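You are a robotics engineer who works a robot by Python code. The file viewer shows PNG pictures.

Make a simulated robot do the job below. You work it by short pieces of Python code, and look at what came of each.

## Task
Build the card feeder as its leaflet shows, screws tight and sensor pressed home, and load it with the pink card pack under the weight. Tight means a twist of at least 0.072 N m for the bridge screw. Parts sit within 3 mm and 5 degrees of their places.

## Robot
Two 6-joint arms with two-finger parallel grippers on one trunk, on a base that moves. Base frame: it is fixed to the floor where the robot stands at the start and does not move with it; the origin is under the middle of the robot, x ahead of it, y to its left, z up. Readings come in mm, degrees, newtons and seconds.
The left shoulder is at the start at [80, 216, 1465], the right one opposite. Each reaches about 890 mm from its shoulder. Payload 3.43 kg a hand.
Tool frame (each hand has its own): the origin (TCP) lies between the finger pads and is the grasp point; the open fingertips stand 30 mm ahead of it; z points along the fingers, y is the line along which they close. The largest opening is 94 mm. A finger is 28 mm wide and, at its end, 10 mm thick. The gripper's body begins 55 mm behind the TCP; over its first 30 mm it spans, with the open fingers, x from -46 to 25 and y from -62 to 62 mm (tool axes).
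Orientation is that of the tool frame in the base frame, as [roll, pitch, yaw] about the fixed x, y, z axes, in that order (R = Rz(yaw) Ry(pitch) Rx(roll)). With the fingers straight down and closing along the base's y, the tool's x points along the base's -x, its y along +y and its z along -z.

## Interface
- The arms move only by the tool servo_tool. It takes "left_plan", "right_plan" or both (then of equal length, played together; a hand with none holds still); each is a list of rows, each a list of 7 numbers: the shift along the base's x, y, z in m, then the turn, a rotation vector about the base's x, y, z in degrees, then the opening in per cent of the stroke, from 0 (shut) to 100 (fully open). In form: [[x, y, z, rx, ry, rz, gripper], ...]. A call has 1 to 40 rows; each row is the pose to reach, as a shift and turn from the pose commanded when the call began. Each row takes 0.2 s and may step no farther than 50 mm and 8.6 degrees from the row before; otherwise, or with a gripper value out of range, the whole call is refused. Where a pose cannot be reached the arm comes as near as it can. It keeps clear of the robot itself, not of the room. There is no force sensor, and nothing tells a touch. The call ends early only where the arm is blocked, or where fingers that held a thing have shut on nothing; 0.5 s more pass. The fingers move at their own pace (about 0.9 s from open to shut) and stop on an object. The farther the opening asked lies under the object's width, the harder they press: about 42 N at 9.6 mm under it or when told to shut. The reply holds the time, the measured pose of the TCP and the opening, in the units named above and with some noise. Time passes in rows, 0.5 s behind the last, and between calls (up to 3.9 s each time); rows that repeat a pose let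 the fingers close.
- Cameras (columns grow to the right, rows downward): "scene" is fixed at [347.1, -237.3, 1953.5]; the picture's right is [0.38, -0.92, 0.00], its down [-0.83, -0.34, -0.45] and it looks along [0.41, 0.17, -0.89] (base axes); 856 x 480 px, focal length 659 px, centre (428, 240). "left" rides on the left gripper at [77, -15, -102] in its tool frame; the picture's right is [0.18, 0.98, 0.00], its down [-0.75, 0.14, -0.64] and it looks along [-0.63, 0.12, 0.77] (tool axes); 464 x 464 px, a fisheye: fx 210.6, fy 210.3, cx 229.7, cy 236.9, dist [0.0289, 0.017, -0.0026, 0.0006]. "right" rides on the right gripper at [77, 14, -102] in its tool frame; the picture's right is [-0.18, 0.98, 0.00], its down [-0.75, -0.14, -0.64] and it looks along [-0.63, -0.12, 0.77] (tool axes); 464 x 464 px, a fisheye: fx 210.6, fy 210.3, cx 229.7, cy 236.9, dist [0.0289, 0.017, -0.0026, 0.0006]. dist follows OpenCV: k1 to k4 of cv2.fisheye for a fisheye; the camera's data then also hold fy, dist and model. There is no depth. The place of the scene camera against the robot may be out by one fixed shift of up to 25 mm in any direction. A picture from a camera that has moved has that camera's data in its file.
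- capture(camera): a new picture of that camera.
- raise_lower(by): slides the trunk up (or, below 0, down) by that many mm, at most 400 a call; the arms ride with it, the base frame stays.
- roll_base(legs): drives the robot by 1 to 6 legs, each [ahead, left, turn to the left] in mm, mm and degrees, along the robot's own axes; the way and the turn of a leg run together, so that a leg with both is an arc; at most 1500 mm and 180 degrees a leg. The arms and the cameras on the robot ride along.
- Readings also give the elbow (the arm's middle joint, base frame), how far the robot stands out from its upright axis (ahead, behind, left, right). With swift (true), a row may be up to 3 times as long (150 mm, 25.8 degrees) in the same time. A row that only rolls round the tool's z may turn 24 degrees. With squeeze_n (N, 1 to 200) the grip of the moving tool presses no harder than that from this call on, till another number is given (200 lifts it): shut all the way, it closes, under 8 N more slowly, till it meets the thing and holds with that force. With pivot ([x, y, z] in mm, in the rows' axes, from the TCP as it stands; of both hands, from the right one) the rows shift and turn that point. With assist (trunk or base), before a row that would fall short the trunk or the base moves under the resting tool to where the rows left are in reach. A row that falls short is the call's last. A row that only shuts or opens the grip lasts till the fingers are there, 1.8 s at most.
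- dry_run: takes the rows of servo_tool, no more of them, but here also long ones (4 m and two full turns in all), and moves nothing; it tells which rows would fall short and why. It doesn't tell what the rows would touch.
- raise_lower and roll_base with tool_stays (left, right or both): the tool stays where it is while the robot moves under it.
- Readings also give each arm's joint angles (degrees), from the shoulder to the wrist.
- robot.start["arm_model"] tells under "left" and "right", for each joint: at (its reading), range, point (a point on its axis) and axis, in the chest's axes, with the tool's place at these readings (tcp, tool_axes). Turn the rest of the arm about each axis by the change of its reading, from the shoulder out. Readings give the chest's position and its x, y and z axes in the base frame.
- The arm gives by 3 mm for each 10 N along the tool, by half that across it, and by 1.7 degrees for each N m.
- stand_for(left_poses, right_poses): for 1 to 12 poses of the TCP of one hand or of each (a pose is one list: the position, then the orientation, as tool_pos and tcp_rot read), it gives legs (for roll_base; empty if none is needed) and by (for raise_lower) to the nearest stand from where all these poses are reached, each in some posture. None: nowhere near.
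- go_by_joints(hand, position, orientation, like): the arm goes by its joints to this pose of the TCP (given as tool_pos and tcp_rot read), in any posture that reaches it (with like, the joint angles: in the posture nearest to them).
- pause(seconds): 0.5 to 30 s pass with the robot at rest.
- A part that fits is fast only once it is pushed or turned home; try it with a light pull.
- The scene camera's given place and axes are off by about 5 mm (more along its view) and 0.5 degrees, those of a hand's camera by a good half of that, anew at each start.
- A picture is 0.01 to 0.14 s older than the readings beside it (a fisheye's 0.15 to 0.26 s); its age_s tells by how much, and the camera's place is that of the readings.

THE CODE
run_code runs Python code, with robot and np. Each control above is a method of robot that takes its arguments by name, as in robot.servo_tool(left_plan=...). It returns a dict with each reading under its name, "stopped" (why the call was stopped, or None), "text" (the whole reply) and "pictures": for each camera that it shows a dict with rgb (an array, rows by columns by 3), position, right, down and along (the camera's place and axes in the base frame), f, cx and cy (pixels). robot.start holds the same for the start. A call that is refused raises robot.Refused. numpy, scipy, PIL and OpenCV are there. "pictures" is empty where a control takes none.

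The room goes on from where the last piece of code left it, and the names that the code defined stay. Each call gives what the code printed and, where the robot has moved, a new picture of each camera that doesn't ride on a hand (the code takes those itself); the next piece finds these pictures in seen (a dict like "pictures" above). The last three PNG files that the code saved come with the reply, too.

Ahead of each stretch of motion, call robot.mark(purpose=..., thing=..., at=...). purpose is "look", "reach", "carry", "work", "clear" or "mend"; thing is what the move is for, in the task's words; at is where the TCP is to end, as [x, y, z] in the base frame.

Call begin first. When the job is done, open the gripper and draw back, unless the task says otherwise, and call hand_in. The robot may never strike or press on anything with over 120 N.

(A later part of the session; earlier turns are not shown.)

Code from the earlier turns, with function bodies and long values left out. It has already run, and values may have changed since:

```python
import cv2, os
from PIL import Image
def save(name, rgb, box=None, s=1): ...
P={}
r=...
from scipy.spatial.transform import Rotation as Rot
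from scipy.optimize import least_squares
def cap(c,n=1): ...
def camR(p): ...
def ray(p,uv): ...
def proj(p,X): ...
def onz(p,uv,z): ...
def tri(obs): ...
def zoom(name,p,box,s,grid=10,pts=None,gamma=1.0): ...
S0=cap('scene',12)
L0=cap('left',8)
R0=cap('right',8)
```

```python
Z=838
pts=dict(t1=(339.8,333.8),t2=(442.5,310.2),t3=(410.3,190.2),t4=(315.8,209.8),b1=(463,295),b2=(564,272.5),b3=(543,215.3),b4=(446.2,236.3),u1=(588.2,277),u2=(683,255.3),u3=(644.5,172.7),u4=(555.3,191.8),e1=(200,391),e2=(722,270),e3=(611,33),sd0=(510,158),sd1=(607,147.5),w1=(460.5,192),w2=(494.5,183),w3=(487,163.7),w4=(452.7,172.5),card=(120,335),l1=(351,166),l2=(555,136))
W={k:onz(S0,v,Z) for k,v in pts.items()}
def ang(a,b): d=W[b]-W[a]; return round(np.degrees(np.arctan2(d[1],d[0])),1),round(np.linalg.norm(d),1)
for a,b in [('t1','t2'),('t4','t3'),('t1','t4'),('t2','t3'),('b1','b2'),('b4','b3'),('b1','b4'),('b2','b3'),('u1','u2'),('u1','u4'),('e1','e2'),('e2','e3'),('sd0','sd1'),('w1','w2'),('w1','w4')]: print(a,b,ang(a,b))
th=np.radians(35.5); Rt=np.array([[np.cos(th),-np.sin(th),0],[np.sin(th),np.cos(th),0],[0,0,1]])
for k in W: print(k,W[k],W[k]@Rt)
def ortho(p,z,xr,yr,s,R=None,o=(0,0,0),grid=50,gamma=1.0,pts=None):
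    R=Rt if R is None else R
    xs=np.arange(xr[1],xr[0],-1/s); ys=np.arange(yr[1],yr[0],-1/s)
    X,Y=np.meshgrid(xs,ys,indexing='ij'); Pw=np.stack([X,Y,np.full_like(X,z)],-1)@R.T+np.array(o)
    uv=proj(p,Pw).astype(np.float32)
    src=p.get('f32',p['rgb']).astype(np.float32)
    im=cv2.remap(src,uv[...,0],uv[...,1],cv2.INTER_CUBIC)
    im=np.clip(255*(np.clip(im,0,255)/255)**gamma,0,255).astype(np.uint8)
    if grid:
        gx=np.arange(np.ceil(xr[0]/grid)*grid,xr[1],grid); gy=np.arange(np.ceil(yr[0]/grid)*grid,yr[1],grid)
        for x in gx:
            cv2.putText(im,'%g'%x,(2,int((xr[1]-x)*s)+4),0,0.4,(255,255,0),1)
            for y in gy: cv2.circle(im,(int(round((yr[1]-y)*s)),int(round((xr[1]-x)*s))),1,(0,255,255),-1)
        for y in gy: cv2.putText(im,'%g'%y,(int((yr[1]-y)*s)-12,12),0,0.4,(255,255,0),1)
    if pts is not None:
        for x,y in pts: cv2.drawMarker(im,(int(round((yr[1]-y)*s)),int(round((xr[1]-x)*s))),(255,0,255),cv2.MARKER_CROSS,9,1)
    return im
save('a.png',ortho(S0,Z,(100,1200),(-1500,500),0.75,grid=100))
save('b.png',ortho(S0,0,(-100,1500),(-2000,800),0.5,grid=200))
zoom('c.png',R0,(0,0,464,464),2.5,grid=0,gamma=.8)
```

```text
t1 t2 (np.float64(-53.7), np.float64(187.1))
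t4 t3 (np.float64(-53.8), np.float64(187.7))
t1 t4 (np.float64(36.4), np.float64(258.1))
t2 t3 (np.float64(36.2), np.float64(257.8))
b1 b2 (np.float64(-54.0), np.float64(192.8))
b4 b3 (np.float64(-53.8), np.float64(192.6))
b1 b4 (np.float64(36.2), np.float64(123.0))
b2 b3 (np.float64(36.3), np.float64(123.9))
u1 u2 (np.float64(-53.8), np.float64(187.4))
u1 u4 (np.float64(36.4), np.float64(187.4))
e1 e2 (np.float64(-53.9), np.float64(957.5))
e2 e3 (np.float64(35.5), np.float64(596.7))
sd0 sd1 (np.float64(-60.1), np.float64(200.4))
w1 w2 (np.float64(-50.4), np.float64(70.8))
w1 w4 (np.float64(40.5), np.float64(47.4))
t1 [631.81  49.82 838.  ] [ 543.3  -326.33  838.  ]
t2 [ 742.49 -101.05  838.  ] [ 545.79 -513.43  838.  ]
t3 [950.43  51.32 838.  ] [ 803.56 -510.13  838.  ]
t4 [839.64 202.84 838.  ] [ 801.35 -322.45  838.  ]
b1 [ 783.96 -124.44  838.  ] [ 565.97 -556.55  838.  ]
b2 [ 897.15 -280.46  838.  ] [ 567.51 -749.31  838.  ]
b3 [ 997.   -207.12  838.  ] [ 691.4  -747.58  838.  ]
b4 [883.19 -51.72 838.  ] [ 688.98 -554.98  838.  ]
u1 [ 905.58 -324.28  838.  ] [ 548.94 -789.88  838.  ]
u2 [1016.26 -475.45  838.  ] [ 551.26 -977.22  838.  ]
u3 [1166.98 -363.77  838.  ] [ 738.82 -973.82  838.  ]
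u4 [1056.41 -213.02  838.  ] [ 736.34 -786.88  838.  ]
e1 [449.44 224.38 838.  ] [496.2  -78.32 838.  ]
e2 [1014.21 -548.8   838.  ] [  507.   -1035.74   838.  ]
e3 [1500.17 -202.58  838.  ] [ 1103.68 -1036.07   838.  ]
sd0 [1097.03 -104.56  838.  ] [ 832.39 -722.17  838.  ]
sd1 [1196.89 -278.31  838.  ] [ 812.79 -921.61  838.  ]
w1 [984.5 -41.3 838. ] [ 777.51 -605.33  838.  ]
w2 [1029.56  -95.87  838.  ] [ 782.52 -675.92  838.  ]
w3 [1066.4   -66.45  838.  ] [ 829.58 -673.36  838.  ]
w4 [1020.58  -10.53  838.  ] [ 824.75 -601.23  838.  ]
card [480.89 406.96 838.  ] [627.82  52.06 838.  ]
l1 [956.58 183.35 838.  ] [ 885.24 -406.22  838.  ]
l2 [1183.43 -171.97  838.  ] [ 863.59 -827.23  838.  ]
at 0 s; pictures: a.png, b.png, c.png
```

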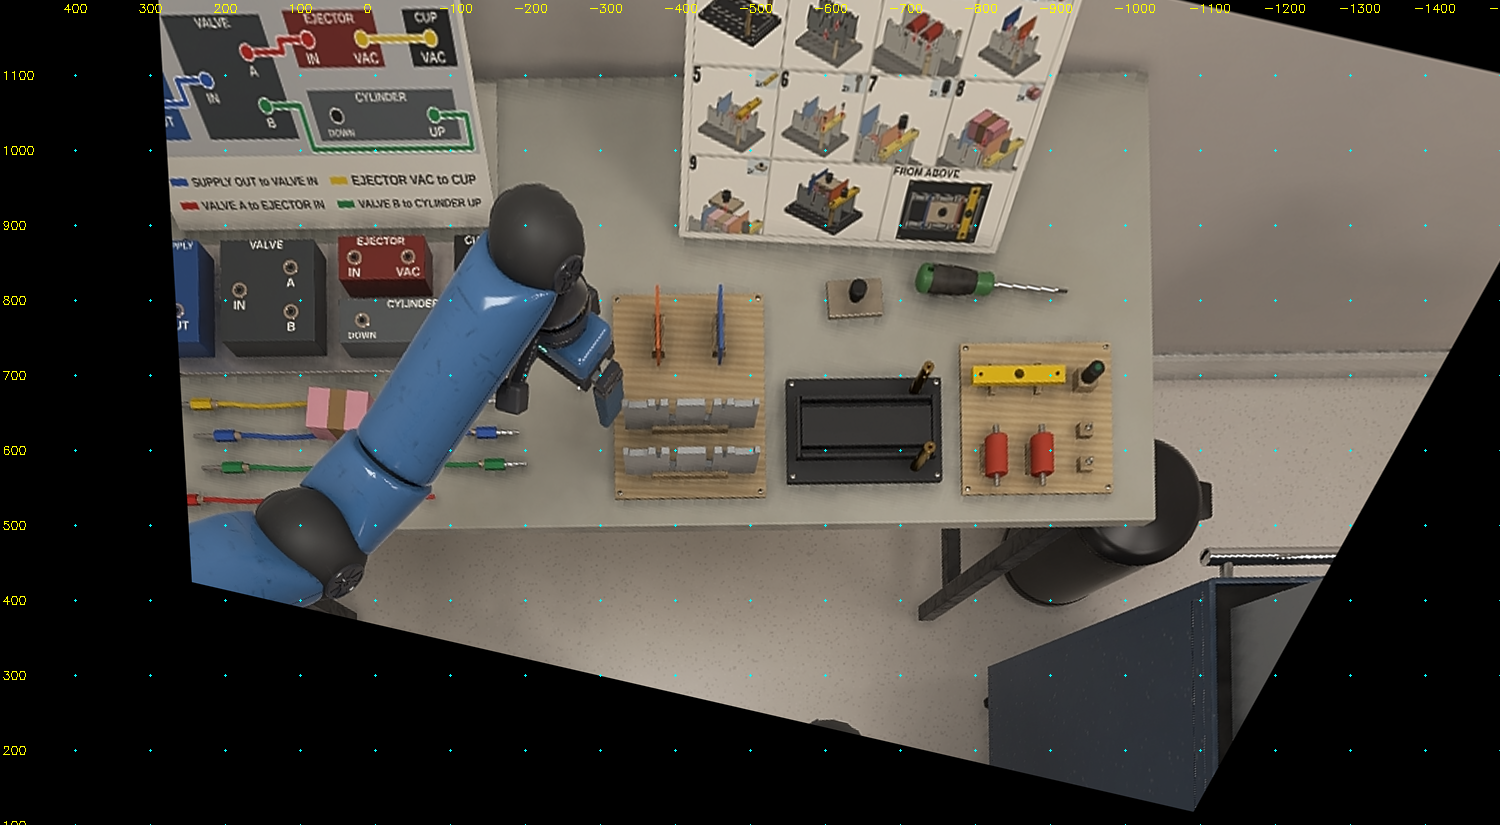

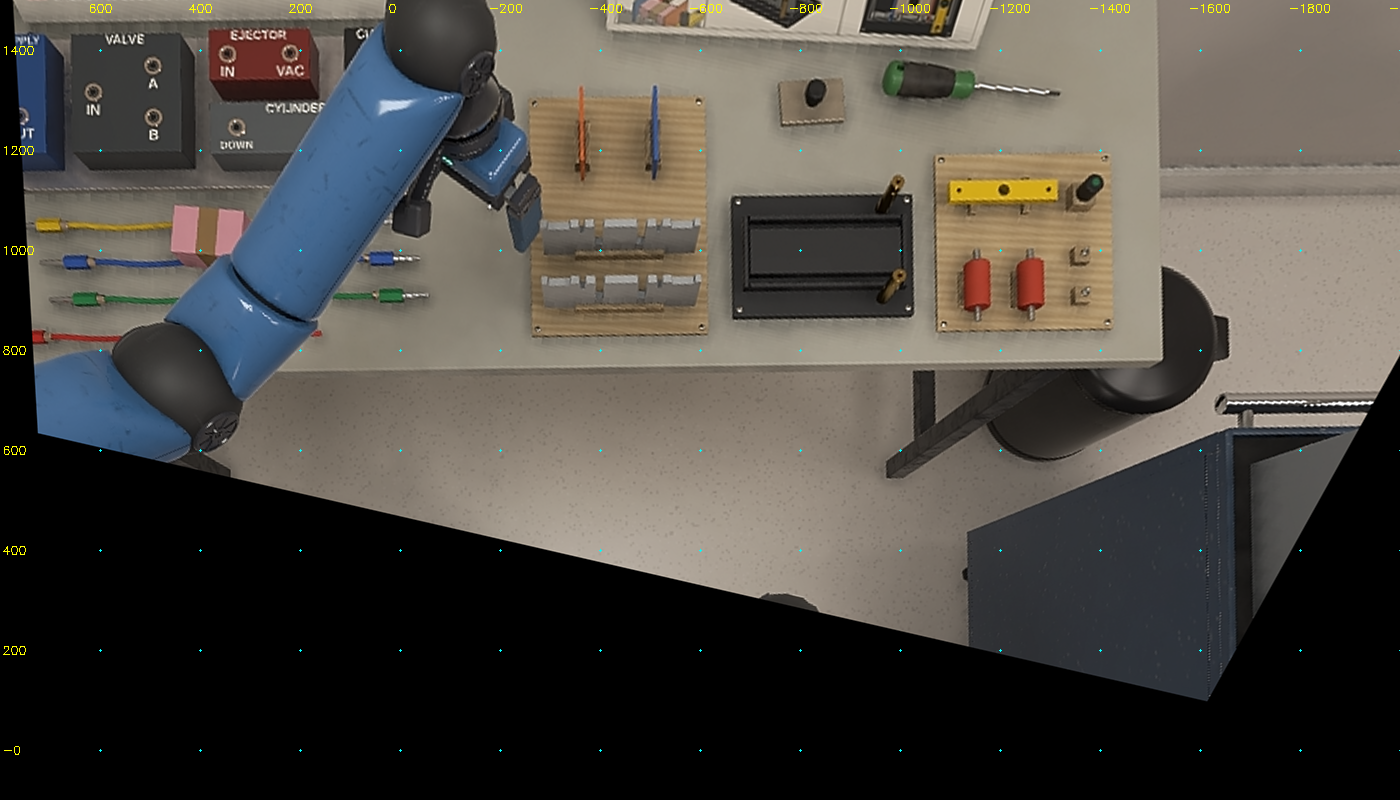

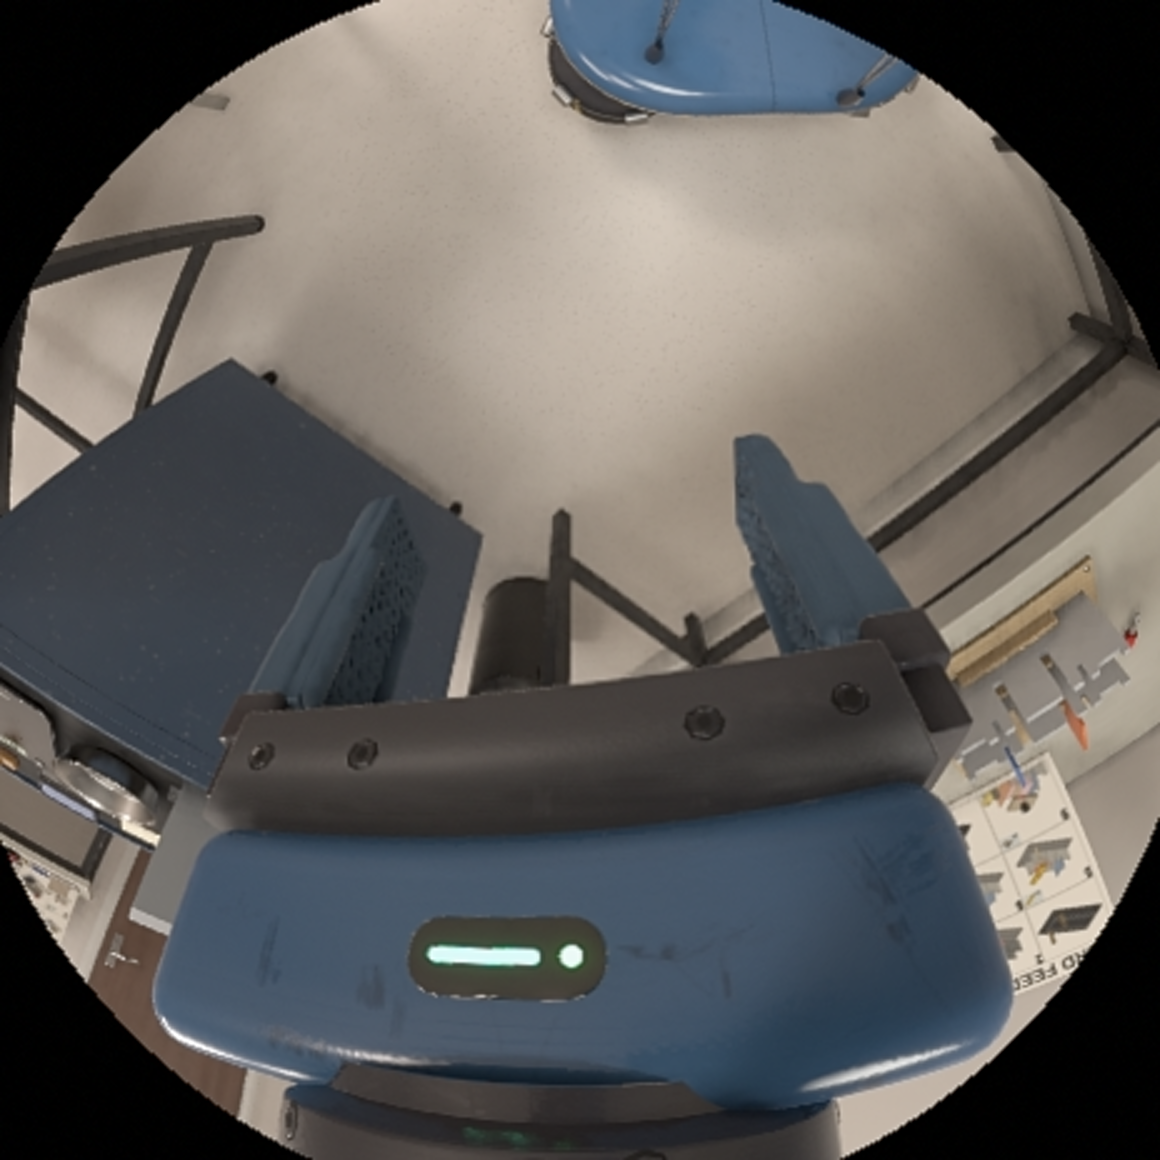

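```python
th=np.radians(36.2); Rt=np.array([[np.cos(th),-np.sin(th),0],[np.sin(th),np.cos(th),0],[0,0,1]])
BL=onz(S0,(351,166),835);BR=onz(S0,(555,136),835);e=(BR-BL)/np.linalg.norm(BR-BL)
d=ray(S0,(324.7,12));t=((BL-S0['position'])@e)/(d@e);TL=S0['position']+t*d
print(BL@Rt,BR@Rt,TL@Rt,d@e)
d=ray(S0,(558.5,1));t=((BR-S0['position'])@e)/(d@e);print((S0['position']+t*d)@Rt,d@e)
X,res=tri([(S0,(324.7,12)),(R0,(1118/2.5,960/2.5))]);print(X@Rt,res)
X,res=tri([(S0,(351,166)),(R0,(1050/2.5,753/2.5))]);print(X@Rt,res)
for n,uv in dict(leg2=(260,222),cab1=(231,360),cab2=(482,537),leg=(561,512),basefr=(620,122),baseR=(545,40),baseF=(770,113),legL=(1073,320)).items(): 
    X=onz(R0,np.array(uv)/2.5,0 if 'base' not in n else 100);print(n,X,X@Rt)
r=robot.capture(camera='left');print(r.keys())
A=np.array([np.r_[(p:=robot.capture(camera='left')['pictures']['left'])['position'],p['along']*57.3] for i in range(10)]);print(A.mean(0),A.std(0))
import time
```

```text
[ 882.2  -417.06  835.  ] [ 855.33 -838.9   835.  ] [1026.62 -426.26 1104.71] -0.021699192523154606
[ 987.88 -847.34 1071.2 ] 0.3036928199461993
[1000.87 -424.43 1129.34] [array([-0.6,  0.1]), array([-0.3,  0.1])]
[ 859.41 -406.74  866.61] [array([-4.7,  1.7]), array([-2.4,  2. ])]
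leg2 [ 179.86 -932.62    0.  ] [-405.67 -858.81    0.  ]
cab1 [  438.29 -1132.41     0.  ] [ -315.12 -1172.67     0.  ]
cab2 [1049.82 -678.47    0.  ] [  446.46 -1167.53     0.  ]
leg [1016.09 -466.72    0.  ] [ 544.3  -976.74    0.  ]
basefr [ 208.9  -205.43  100.  ] [  47.25 -289.15  100.  ]
baseR [  43.16 -298.92  100.  ] [-141.72 -266.71  100.  ]
baseF [213.17  53.19 100.  ] [203.43 -82.98 100.  ]
legL [622.86 919.99   0.  ] [1045.97  374.53    0.  ]
dict_keys(['stopped', 'text', 'taken', 'pictures'])
[ 551.5    98.1  1198.4    36.17    6.68  -43.93] [0. 0. 0. 0. 0. 0.]
at 0 s; pictures: none, as the robot has not moved
```

```python
AM=robot.start['arm_model']
def fk(h,q,full=False):
    m=AM[h];R=np.eye(3);t=np.zeros(3);pts=[]
    for i in range(7):
        a=np.array(m['axis'][i]);p=np.array(m['point'][i]);pts.append(R@p+t)
        if np.linalg.norm(a)<.5: continue
        Ri=Rot.from_rotvec(a/np.linalg.norm(a)*np.radians(q[i]-m['at'][i])).as_matrix()
        t=R@(p-Ri@p)+t;R=R@Ri
    out=(R@np.array(m['tcp'])+t,R@np.array(m['tool_axes']).T)
    return out+(np.array(pts),) if full else out
def ik(h,p,R,q0=None):
    m=AM[h];idx=[0,1,3,4,5,6];rg=np.array(m['range'])[idx]
    q0=np.array(m['at'] if q0 is None else q0,float)
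    def f(x):
        q=np.zeros(7);q[idx]=x;a,B=fk(h,q);return np.r_[a-p,300*Rot.from_matrix(B@R.T).as_rotvec()]
    s=least_squares(f,np.clip(q0[idx],rg[:,0]+.1,rg[:,1]-.1),bounds=(rg[:,0],rg[:,1]));q=np.zeros(7);q[idx]=s.x
    return q,np.linalg.norm(s.fun)
def rx(a):return Rot.from_euler('x',a,degrees=True).as_matrix()
def ry(a):return Rot.from_euler('y',a,degrees=True).as_matrix()
def rz(a):return Rot.from_euler('z',a,degrees=True).as_matrix()
D0=np.diag([-1.,1,-1])
def DN(yaw): return rz(yaw)@D0
def test(st,h,name,p,R):
    q,e=ik(h,np.array(p)-st,R);print(h,name,np.round(q),round(e,1))
st=np.array([200,-500,1465])
for h,n,p,R in [('left','wall',(565,-425,990),DN(-90)),('left','wall',(565,-425,890),DN(-90)),('left','wallp',(652,-658,895),DN(-90)),('left','plate',(745,-375,880),DN(0)),('left','card',(630,42,870),DN(90)),('left','sd',(568,-727,1100),DN(0)),('left','sd',(672,-727,1080),DN(0)),
 ('right','sd',(815,-800,862),DN(90)),('right','wt',(797,-650,875),DN(0)),('right','sens',(683,-953,890),DN(0)),('right','rol',(585,-820,990),DN(0)),('right','post',(568,-727,990),DN(90)),
 ('left','ho',(620,-480,1100),rx(-45)@DN(0)),('right','ho',(620,-520,1060),rx(45)@DN(90))]: test(st,h,n,p,R)
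test(st+[0,0,40],'left','sd',(568,-727,1110),DN(0))
```

```text
left wall [ -26.   -4.    0.  118.    0. -114.  -64.] 0.0
left wall [-26.  -6.   0. 102.  -0. -96. -64.] 0.0
left wallp [-45.  31.   0.  53.   0. -84. -45.] 0.0
left plate [-11.  20.   0.  67.  -0. -87.  11.] 0.0
left card [ 43.  21.   0.  64.  -0. -85.  47.] 0.0
left sd [ -57.   34.    0.   83.    0. -115.   57.] 17.3
left sd [ -48.   44.    0.   63.    0. -107.   48.] 0.0
right sd [  9.  38.   0.  33.  -0. -72. -99.] 0.0
right wt [ -7.  30.   0.  50.   0. -80.   7.] 0.0
right sens [ 30.  19.   0.  71.  -0. -90. -30.] 0.0
right rol [  19.   -3.    0.  117.   -0. -114.  -19.] 0.0
right post [   2.   -9.    0.  122.   -0. -114.  -92.] 0.0
left ho [  -8.    3.    0.  119.   47. -107.   29.] 0.0
right ho [  -8.    1.    0.  115.   46. -102.  -66.] 0.0
left sd [ -57.   32.    0.   82.    0. -114.   57.] 0.0
at 0 s; pictures: none, as the robot has not moved
```

```python
def T2B(p): return (Rt@np.array(p,float))
def mark(purpose,thing,p): robot.mark(purpose=purpose,thing=thing,at=[round(float(v),1) for v in T2B(p)])
mark('reach','card feeder side wall',(830,-387,1097))
r=robot.roll_base(legs=[[351,-420,36.2]])
print(r['text'])
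L1=cap('left',8);R1=cap('right',8);S1=cap('scene',8)
for p in (L1,R1,S1): print(p['position'],p['position']@Rt,p['along']@Rt)
save('a.png',np.hstack([L1['rgb'],R1['rgb']]),None,1.7)
```

```text
t: 4.5
left_tool_pos: [901.0, 181.3, 1097.1]
left_tcp_rot: [179.9, 0.0, -143.8]
left_finger_gap: 93.9
left_joint angles: [-10.6, 38.4, 0.0, 76.2, 0.0, -114.5, 10.5]
left_elbow: [627.7, 48.4, 1204.5]
right_tool_pos: [1011.2, -280.6, 999.6]
right_tcp_rot: [-179.9, -0.1, -143.7]
right_finger_gap: 93.9
right_joint angles: [16.8, 6.2, 0.0, 107.9, 0.0, -114.1, -16.8]
right_elbow: [723.4, -383.9, 1110.5]
trunk travel left (down, up): [-797.0, 43.0]
robot x, y, heading: [460.6, -280.7, 36.1]
stands out: [676.0, 346.0, 356.0, 388.0]
chest position: [462.8, -280.7, 1465.1]
chest axes: [[0.8061, 0.5917, -0.0009], [-0.5917, 0.8061, 0.0005], [0.001, 0.0001, 1.0]]
[ 849.3  123.1 1196.7] [ 758.05 -402.26 1196.7 ] [ 0.63  0.12 -0.77]
[ 941.3 -314.8 1100.8] [ 573.67 -809.97 1100.8 ] [ 0.63 -0.12 -0.77]
[ 347.1 -237.3 1953.5] [ 139.95 -396.49 1953.5 ] [ 0.44 -0.11 -0.89]
at 4 s; pictures: scene, a.png
```

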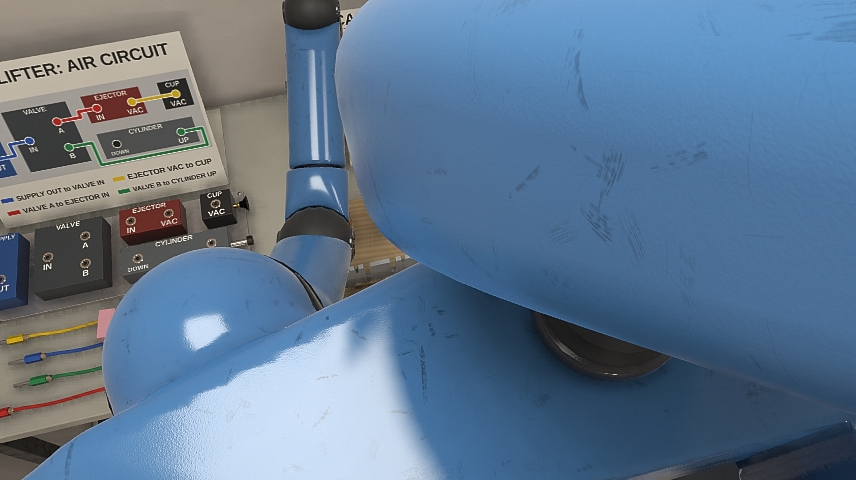

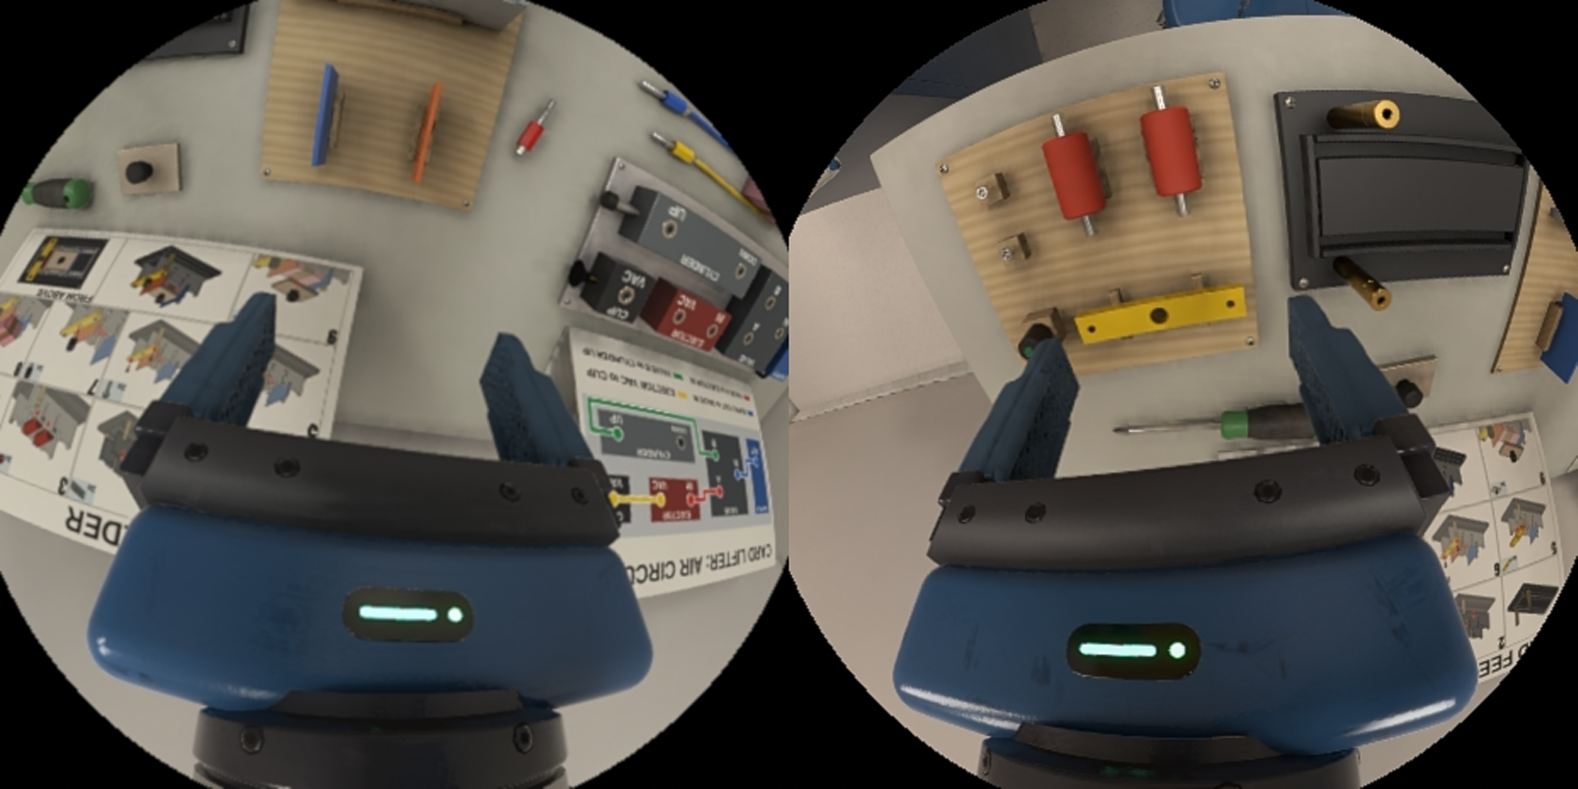

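```python
V={}
def toT(p):
    q=dict(p)
    for k in ('position','right','down','along'): q[k]=np.array(p[k],float)@Rt
    M=camR(q);U,_,Vt=np.linalg.svd(M);M=U@Vt;q['right'],q['down'],q['along']=M.T
    return q
def meas(r,h): return np.array(r[h+'_tool_pos'],float)@Rt, Rt.T@Rot.from_euler('xyz',r[h+'_tcp_rot'],degrees=True).as_matrix()
def fkw(r,h):
    p,R=fk(h,r[h+'_joint angles']);C=np.array(r['chest axes']).T
    return (C@p+np.array(r['chest position']))@Rt,Rt.T@C@R
r1=r;LAST=r
for n,p,h,rr in [('S0',S0,'scene',None),('L0',L0,'left',robot.start),('R0',R0,'right',robot.start),('L1',L1,'left',r1),('R1',R1,'right',r1)]:
    V[n]=toT(p);V[n]['hand']=h;V[n]['r']=rr
    if rr:
        a,B=meas(rr,h);c,Dd=fkw(rr,h);print(n,a,c,(V[n]['position']-a)@B,(V[n]['position']-c)@Dd,(B.T@camR(V[n])).T.round(4).tolist())
zoom('a.png',V['R1'],(275,40,445,195),8,gamma=.7)
zoom('b.png',V['R1'],(80,35,285,230),7)
zoom('c.png',V['L1'],(0,0,320,160),5)
```

```text
L0 [ 574.62 -280.9  1097.4 ] [ 574.37 -279.79 1097.51] [  77.9   -14.74 -101.14] [  77.22  -15.5  -100.88] [[0.1832, 0.9831, -0.0003], [-0.7549, 0.1404, -0.6406], [-0.6298, 0.1176, 0.7678]]
R0 [ 166.46 -526.19 1000.8 ] [ 166.59 -524.96 1000.18] [  78.2   15.3 -101.1] [  77.56   14.22 -101.73] [[-0.1846, 0.9828, 0.0009], [-0.7539, -0.141, -0.6417], [-0.6305, -0.1191, 0.767]]
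L1 [ 834.15 -385.83 1097.1 ] [ 836.01 -385.88 1097.42] [ 76.09 -16.26 -99.63] [ 77.84 -16.42 -99.36] [[0.1835, 0.983, 0.0012], [-0.7545, 0.1417, -0.6408], [-0.6301, 0.1167, 0.7677]]
R1 [ 650.27 -823.65  999.6 ] [ 652.12 -824.71  999.45] [  76.76   13.64 -101.09] [  78.48   14.89 -101.31] [[-0.1842, 0.9829, -0.0027], [-0.7532, -0.1429, -0.6421], [-0.6315, -0.1162, 0.7666]]
at 4 s; pictures: a.png, b.png, c.png
```

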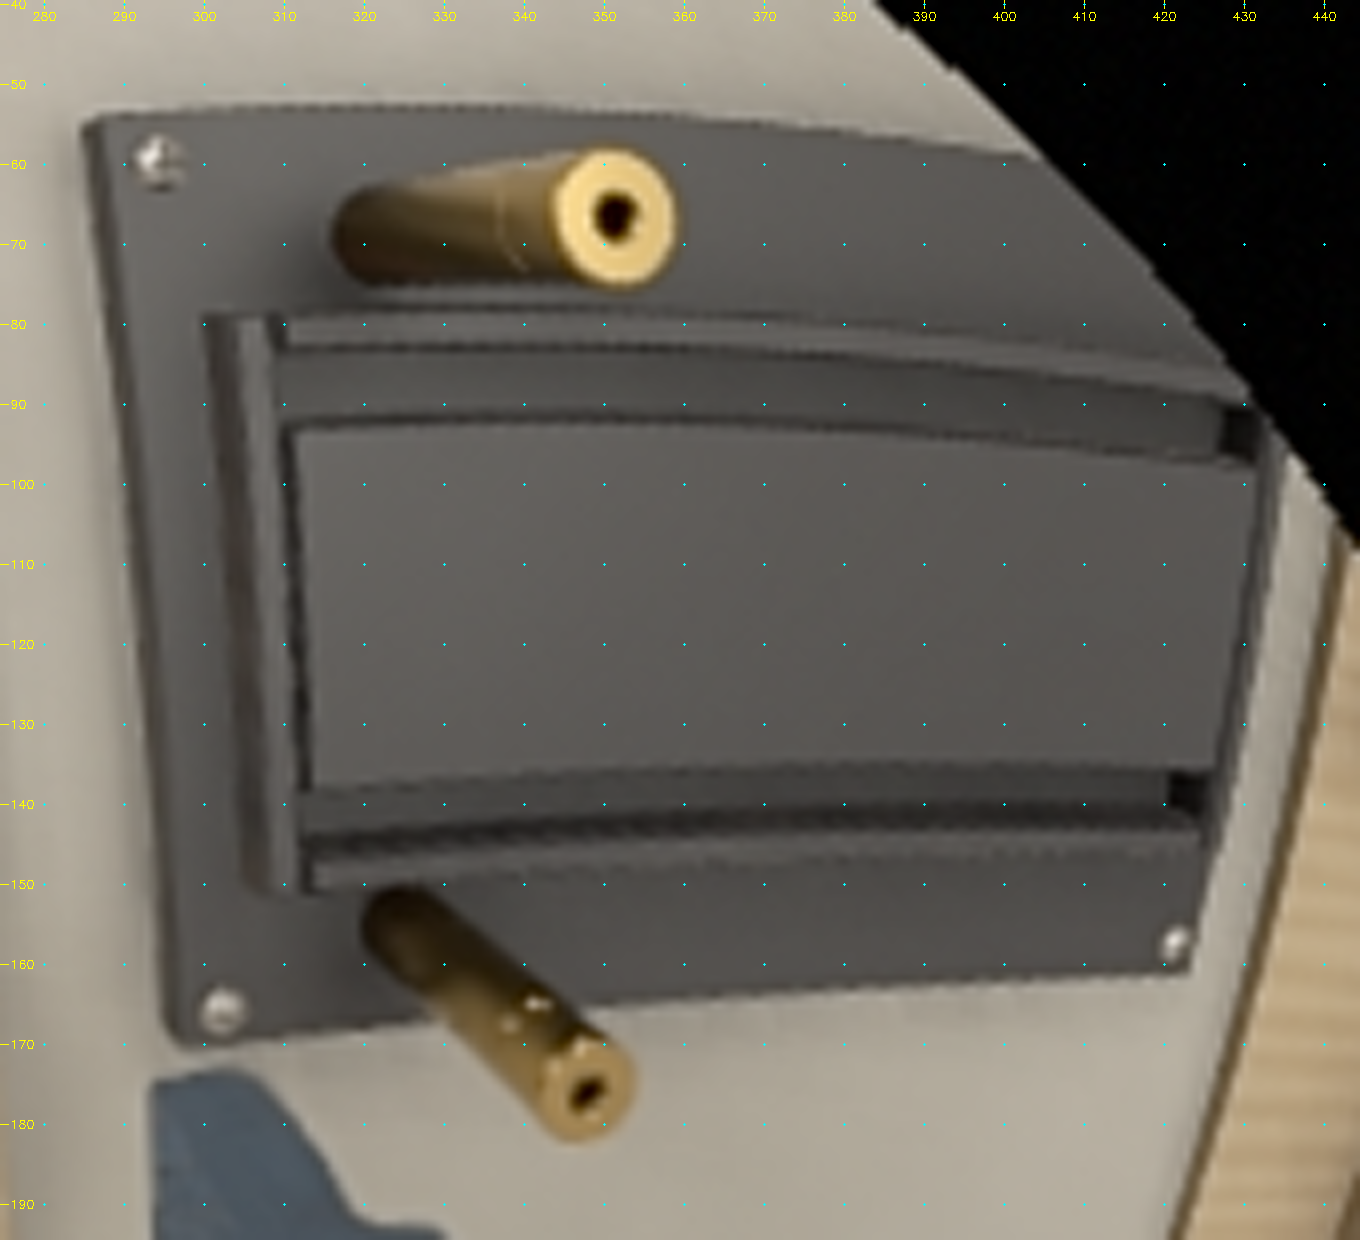

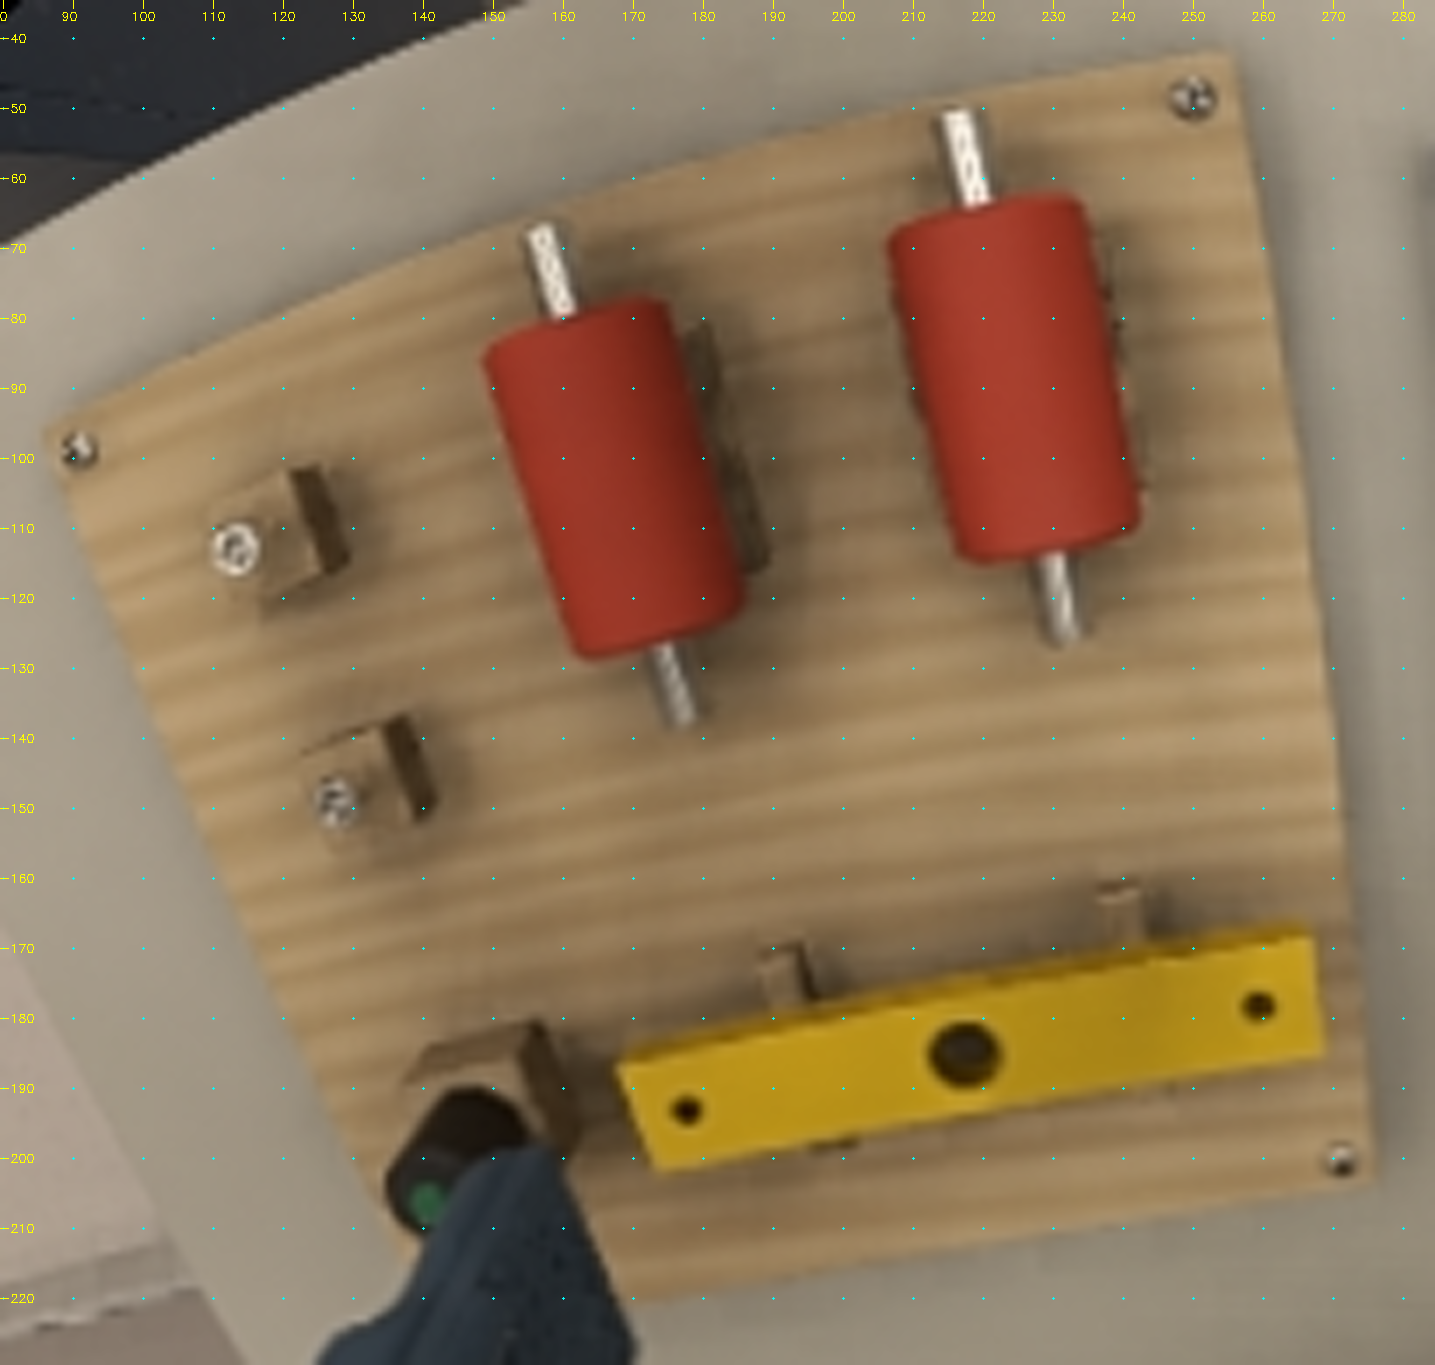

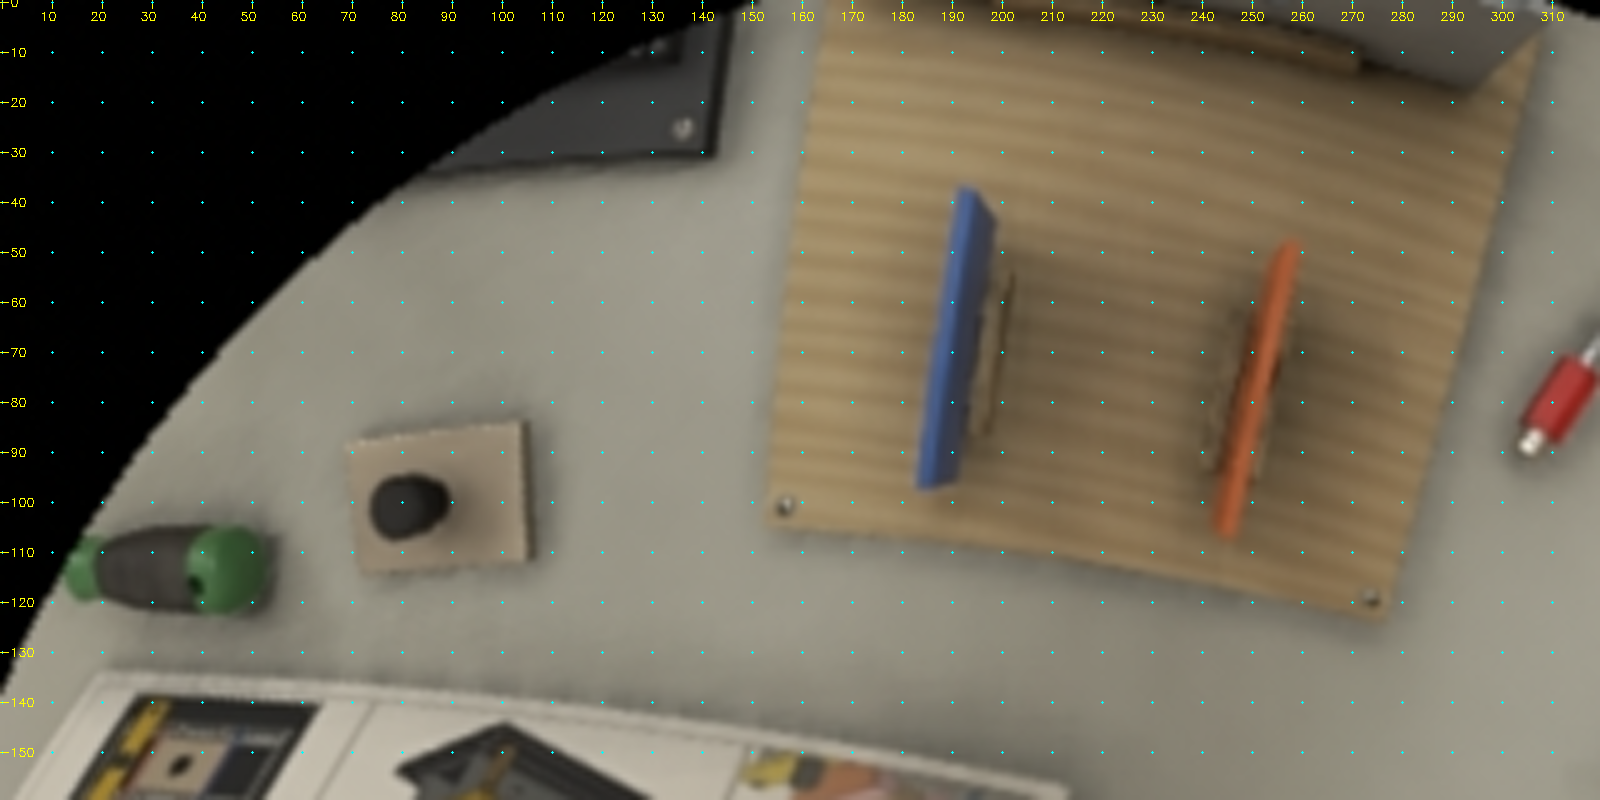

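```python
from scipy.spatial.transform import Slerp
from scipy.sparse import lil_matrix
def orth(M):U,_,Vt=np.linalg.svd(M);return U@Vt
HE0={'left':(np.array([77.2,-15.2,-101.5]),orth(np.array([[0.1835,0.983,0],[-0.7545,0.141,-0.641],[-0.630,0.1177,0.7676]]).T)),
     'right':(np.array([77.3,14.3,-101.5]),orth(np.array([[-0.184,0.983,0],[-0.754,-0.141,-0.6415],[-0.6305,-0.118,0.767]]).T))}
def rv(v):return Rot.from_rotvec(np.radians(v)).as_matrix()
def lg(R):return np.degrees(Rot.from_matrix(R).as_rotvec())
def fuse(v):
    h=v['hand'];a,B=meas(v['r'],h);B2=camR(v)@HE0[h][1].T;Bm=orth(B+B2);a2=v['position']-Bm@HE0[h][0]
    return (a+a2)/2,Bm
for n in ('L0','R0','L1','R1'): V[n]['tp'],V[n]['tR']=fuse(V[n]);V[n]['sig']=(0.5,0.06)
O={}
def obs(v,s=0.35,**k):
    for n,uv in k.items(): O[(v,n)]=(np.array(uv,float),s)
obs('S0',t1=(339.8,333.8),t2=(442.5,310.2),t3=(410.3,190.2),t4=(315.8,209.8),b1=(463,295),b2=(564,272.4),b3=(543,215.2),b4=(446.2,236.1),u1=(588.2,277),u2=(683,255.3),u3=(644.5,172.7),u4=(555.3,191.8),pN=(552.7,255.6),pF=(535,207.2),brL=(570.7,204.4),brC=(595.6,199.1),brR=(620.3,194),sen=(644.7,184.9),sN=(663.2,241.2),sF=(654.2,221.2),oF=(341.4,196),oN=(349.3,233.5),bF=(383.7,187.6),bN=(392.5,224.6))
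obs('R1',b2=(294.3,59.8),b3=(302.2,165.8),b4=(421.4,157.4),u1=(249.9,48.6),u2=(90.8,98.9),u4=(271.2,200.2),pN=(351.3,66.6),pF=(348,175.8),brL=(259.3,178.2),brC=(217.2,185.2),brR=(177.6,193.1),sen=(140.7,206.3),sN=(113.2,113),sF=(127.2,149.2))
obs('L1',b4=(136.2,25.2),t3=(156.6,100.8),t4=(273.8,119),oF=(244.8,107.3),oN=(258,47.3),bF=(184.6,97.2),bN=(192.8,37))
obs('L0',t1=(194.3,125.7),t2=(112,176.7),t4=(255.5,236.4),b1=(103,194.5),oF=(230.7,257.5),oN=(211,228.5),bN=(175,243.3))
HE={h:HE0[h] for h in HE0};C={};X={}
def mkcam(v,tp,tR):
    q=dict(v);h=v['hand'];q['position']=tp+tR@HE[h][0];M=tR@HE[h][1];q['right'],q['down'],q['along']=M.T;q['tp']=tp;q['tR']=tR;return q
GROUPS=[['t1','t2','t3','t4','u1','u2','u3','u4'],['b1','b2','b3','b4'],['pN','pF']]
EXTRA=[]
def BA(verbose=True):
    cnt={}
    for (v,n) in O: cnt[n]=cnt.get(n,0)+1
    names=[n for n in cnt if cnt[n]>1];views=sorted({v for v,n in O if n in names})
    x0=np.zeros(12+6*len(views)+3*len(names))
    for i,n in enumerate(names): x0[12+6*len(views)+3*i:][:3]=tri([(V[v],O[(v,m)][0]) for v,m in O if m==n])[0]
    ob={v:[(names.index(n),O[(w,n)]) for w,n in O if w==v and n in names] for v in views}
    ob={v:(np.array([a for a,b in l]),np.array([b[0] for a,b in l]),np.array([b[1] for a,b in l])) for v,l in ob.items()}
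    def f(x):
        res=[]
        for i,h in enumerate(('left','right')):
            d=x[6*i:6*i+6];HE[h]=(HE0[h][0]+d[:3],rv(d[3:])@HE0[h][1]);res+=[d[:3]/2.5,d[3:]/0.25]
        Pn=x[12+6*len(views):].reshape(-1,3)
        for i,v in enumerate(views):
            d=x[12+6*i:18+6*i];w=V[v]
            if w['hand']=='scene':
                q=dict(w);q['position']=w['position']+d[:3];q['right'],q['down'],q['along']=(rv(d[3:])@camR(w)).T;res+=[d[:3]/12,d[3:]/0.5]
            else:
                q=mkcam(w,w['tp']+d[:3],rv(d[3:])@w['tR']);res+=[d[:3]/w['sig'][0],d[3:]/w['sig'][1]]
            C[v]=q;idx,uv,s=ob[v];res.append(((proj(q,Pn[idx])-uv)/s[:,None]).ravel())
        for g in GROUPS:
            z=np.array([Pn[names.index(n),2] for n in g if n in names])
            if len(z)>1: res.append((z-z.mean())/0.2)
        for e in EXTRA: res.append(e())
        return np.concatenate(res)
    s=least_squares(f,x0,loss='soft_l1',f_scale=2);f(s.x);x=s.x
    cov=np.sqrt(np.diag(np.linalg.inv(s.jac.T@s.jac)))
    Pn=x[12+6*len(views):].reshape(-1,3)
    for i,n in enumerate(names): X[n]=Pn[i].copy()
    for v in V:
        if v not in views and V[v]['hand']!='scene': C[v]=mkcam(V[v],V[v]['tp'],V[v]['tR'])
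    print('HE L',x[:6],cov[:6],'\nHE R',x[6:12],cov[6:12],'cost',round(s.cost,1),len(s.fun)-len(x))
    if verbose:
        for i,v in enumerate(views):
            idx,uv,sg=ob[v];e=proj(C[v],Pn[idx])-uv;print(v,x[12+6*i:18+6*i],'rms',np.sqrt((e**2).mean()).round(2),[(names[j],ee.round(1)) for j,ee in zip(idx,e) if np.abs(ee).max()>.8])
        for i,n in enumerate(names): print(n,Pn[i],cov[12+6*len(views)+3*i:][:3])
BA()
print(tri([(C['S0'],(338.6,304)),(C['L0'],(191,155.7))]),tri([(C['S0'],(332.3,272.3)),(C['L0'],(211,190))]))
print(onz(C['S0'],(386.3,293.3),895),onz(C['S0'],(379,262),895))
```

```text
HE L [-0.5   2.87 -2.32 -0.14  0.02 -0.06] [1.53 1.73 2.2  0.18 0.18 0.15] 
HE R [-0.6  -1.11  2.99  0.03 -0.07  0.16] [1.92 2.34 2.24 0.18 0.22 0.17] cost 9.5 46
L0 [ 0.1  -0.1  -0.03 -0.   -0.01  0.01] rms 0.14 []
L1 [-0.12  0.12  0.12  0.    0.01 -0.01] rms 0.1 []
R1 [ 0.02 -0.04 -0.1  -0.   -0.01 -0.01] rms 0.08 []
S0 [-1.89 14.65 11.75 -0.18  0.09  0.13] rms 0.14 []
t1 [ 534.41 -321.03  853.27] [1.52 1.56 2.47]
t2 [ 534.34 -507.89  853.32] [1.69 1.88 2.47]
t3 [ 791.38 -506.86  853.29] [1.55 1.75 2.47]
t4 [ 790.93 -320.03  853.28] [1.36 1.44 2.47]
b1 [ 551.83 -549.74  859.81] [1.73 1.96 2.48]
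b2 [ 552.47 -740.82  859.81] [1.92 2.28 2.47]
b3 [ 675.   -740.47  859.82] [1.89 2.25 2.47]
b4 [ 673.98 -549.01  859.81] [1.64 1.88 2.47]
u1 [ 535.49 -783.18  853.29] [2.01 2.41 2.47]
u2 [ 536.31 -970.51  853.27] [2.3  3.1  2.47]
u4 [ 722.08 -782.15  853.29] [1.99 2.37 2.47]
pN [ 563.75 -711.65  922.45] [1.82 2.2  2.42]
pF [ 663.51 -711.3   922.43] [1.82 2.17 2.42]
brL [ 679.31 -795.67  870.69] [2.14 2.39 3.08]
brC [ 679.49 -846.01  870.65] [2.59 2.64 4.11]
brR [ 680.23 -896.76  869.44] [ 5.37  4.94 10.56]
sen [ 672.89 -934.69  899.29] [5.05 6.21 9.7 ]
sN [ 564.73 -936.76  872.73] [2.19 3.07 3.18]
sF [ 610.09 -939.03  867.86] [2.27 3.4  4.14]
oF [ 779.24 -373.57  904.08] [1.36 1.48 2.63]
oN [ 697.83 -373.74  904.32] [1.36 1.5  2.48]
bF [ 778.35 -453.57  904.34] [1.5  1.66 2.97]
bN [ 698.3  -453.99  904.14] [1.45 1.66 2.5 ]
(array([ 563.91, -331.98,  916.94]), [array([ 0. , -0.1]), array([ 0. , -0.1])]) (array([ 622.8 , -331.69,  920.54]), [array([-0. , -0.2]), array([-0.1, -0.2])])
[ 572.95 -415.16  895.  ] [ 634.71 -414.84  895.  ]
at 4 s; pictures: none, as the robot has not moved
```

```python
CMD={'left':[V['L1']['tp'].copy(),V['L1']['tR'].copy(),94.],'right':[V['R1']['tp'].copy(),V['R1']['tR'].copy(),94.]}
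LOG=[]
def path(h,wps,v=40,w=7.5,sm=1.0,n=None,ease=True):
    # wps: list of (pos,R or None,gap or None[,speed]); returns rows of absolute poses
    p0,R0_,g0=CMD[h];Ps=[p0];Rs=[R0_];Gs=[g0];T=[0.]
    for wp in wps:
        p=np.array(wp[0],float);R=Rs[-1] if wp[1] is None else wp[1];g=Gs[-1] if wp[2] is None else wp[2];vv=wp[3] if len(wp)>3 else v
        ww=wp[4] if len(wp)>4 else w
        T.append(T[-1]+max(np.linalg.norm(p-Ps[-1])/vv,np.linalg.norm(lg(R@Rs[-1].T))/ww,abs(g-Gs[-1])/25,0.05));Ps.append(p);Rs.append(R);Gs.append(g)
    T=np.array(T);Ps=np.array(Ps);sl=Slerp(T,Rot.from_matrix(np.array(Rs)));tot=T[-1]+2*sm
    N=n or int(np.ceil(tot-1e-6));out=[]
    for k in range(1,N+1):
        t=k/N*tot-sm;ts=np.clip(t+np.linspace(-sm,sm,21),0,T[-1])
        p=np.array([np.interp(ts,T,Ps[:,i]).mean() for i in range(3)]);R=sl(ts).mean().as_matrix();g=np.interp(ts,T,Gs).mean()
        out.append((p,R,g))
    out[-1]=(Ps[-1],Rs[-1],Gs[-1])
    return out
def torows(h,tr):
    p0,R0_,g0=CMD[h];rows=[];prev=np.zeros(3)
    for p,R,g in tr:
        a=lg(R@R0_.T);n=np.linalg.norm(a)
        if n>1e-6:
            b=a-360*a/n
            if np.linalg.norm(b-prev)<np.linalg.norm(a-prev): a=b
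        prev=a
        rows.append([float(x) for x in np.r_[Rt@(p-p0)/1000,Rt@a,np.clip(g/94*100,0,100)]])
    return rows
def status(r,hands=('left','right')):
    for h in hands:
        a,B=meas(r,h);print(' ',h,'cmd',CMD[h][0],'err',a-CMD[h][0],lg(B@CMD[h][1].T),'gap',r[h+'_finger_gap'],'q',r[h+'_joint angles'],'chest',r['chest position'][2])
def run(left=None,right=None,dry=False,quiet=False,**kw):
    global LAST
    tr={h:t for h,t in (('left',left),('right',right)) if t is not None}
    N=max(len(t) for t in tr.values());tr={h:list(t)+[t[-1]]*(N-len(t)) for h,t in tr.items()}
    args={h+'_plan':torows(h,t) for h,t in tr.items()}
    if dry:
        r=robot.dry_run(**args);print(N,'rows:',r['text']);return r
    r=robot.servo_tool(**args,**kw);LAST=r
    if r['stopped']:
        print('STOPPED',r['stopped']);print(r['text']);LOG.append(('stop',tr,r,{h:list(CMD[h]) for h in CMD}));raise RuntimeError('stopped')
    for h,t in tr.items(): CMD[h]=[t[-1][0].copy(),t[-1][1].copy(),t[-1][2]]
    LOG.append(('ok',tr,r,{h:list(CMD[h]) for h in CMD}))
    if not quiet: print('t',r['t'],'rows',N);status(r,tr.keys())
    return r
def mv(h,wps,dry=False,kw={},**k): return run(**{h:path(h,wps,**k)},dry=dry,**kw)
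def grip(h,g,sq=None): return run(**{h:[(CMD[h][0],CMD[h][1],g)]},**({} if sq is None else {'squeeze_n':sq}))
def shot(name,h=None,n=8):
    h=h or ('left' if name[0]=='L' else 'right')
    v=toT(cap(h,n));v['hand']=h;v['r']=LAST;v['cmd']=list(CMD[h]);v['tp'],v['tR']=fuse(v);v['sig']=(0.5,0.06);v['mp'],v['mR']=v['tp'],v['tR'];V[name]=v;C[name]=mkcam(v,v['tp'],v['tR'])
    print(name,'fused-cmd',v['tp']-CMD[h][0],lg(v['tR']@CMD[h][1].T));return C[name]
wp=[((760,-394,1035),DN(-25),80),((670,-403,1000),DN(-55),60)]
mv('left',wp+[((563,-414,985),DN(-90),36)],dry=True)
mark('reach','card feeder side wall',(563,-414,985))
r=mv('left',wp);print(r['text']);shot('L2')
mv('left',[((563,-414,985),DN(-90),36)]);shot('L3');shot('R3')
save('a.png',np.hstack([V['L2']['rgb'],V['L3']['rgb']]),None,1.7)
```

```text
14 rows: every row is in reach
t 6.9 rows 10
  left cmd [ 670. -403. 1000.] err [-0.24 -0.2  -0.9 ] [ 0.16  0.11 -0.1 ] gap 60.8 q [-17.3, 9.4, 0.0, 104.0, -0.2, -113.5, -38.0] chest 1465.9
t: 6.9
left_tool_pos: [778.6, 70.2, 999.1]
left_tcp_rot: [-180.0, -0.2, 161.1]
left_finger_gap: 60.8
left_joint angles: [-17.3, 9.4, 0.0, 104.0, -0.2, -113.5, -38.0]
left_elbow: [489.2, -31.4, 1115.8]
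right_tool_pos: [1012.9, -280.7, 999.6]
right_tcp_rot: [-179.9, 0.0, -143.7]
right_finger_gap: 93.9
right_joint angles: [16.8, 6.2, 0.0, 107.9, 0.0, -114.1, -16.8]
right_elbow: [723.4, -383.9, 1110.5]
left joints allow a turn about the tool's z of: [130.0, -210.0]
trunk travel left (down, up): [-797.0, 43.0]
robot x, y, heading: [460.5, -280.7, 36.1]
stands out: [518.0, 346.0, 356.0, 388.0]
chest position: [461.2, -281.1, 1465.9]
chest axes: [[0.8061, 0.5918, -0.0004], [-0.5918, 0.8061, 0.0], [0.0003, 0.0002, 1.0]]
L2 fused-cmd [ 0.11  0.52 -0.3 ] [ 0.12  0.09 -0.09]
t 8.5 rows 7
  left cmd [ 563. -414.  985.] err [-0.8 -0.2  0.5] [0.2 0.1 0. ] gap 36.7 q [-25.3, -5.9, 0.0, 118.9, -0.1, -113.3, -64.8] chest 1465.9
L3 fused-cmd [-0.58  0.13  0.39] [0.14 0.13 0.05]
R3 fused-cmd [ 0.15 -0.28 -0.23] [-0.04 -0.09 -0.  ]
at 9 s; pictures: scene, a.png
```

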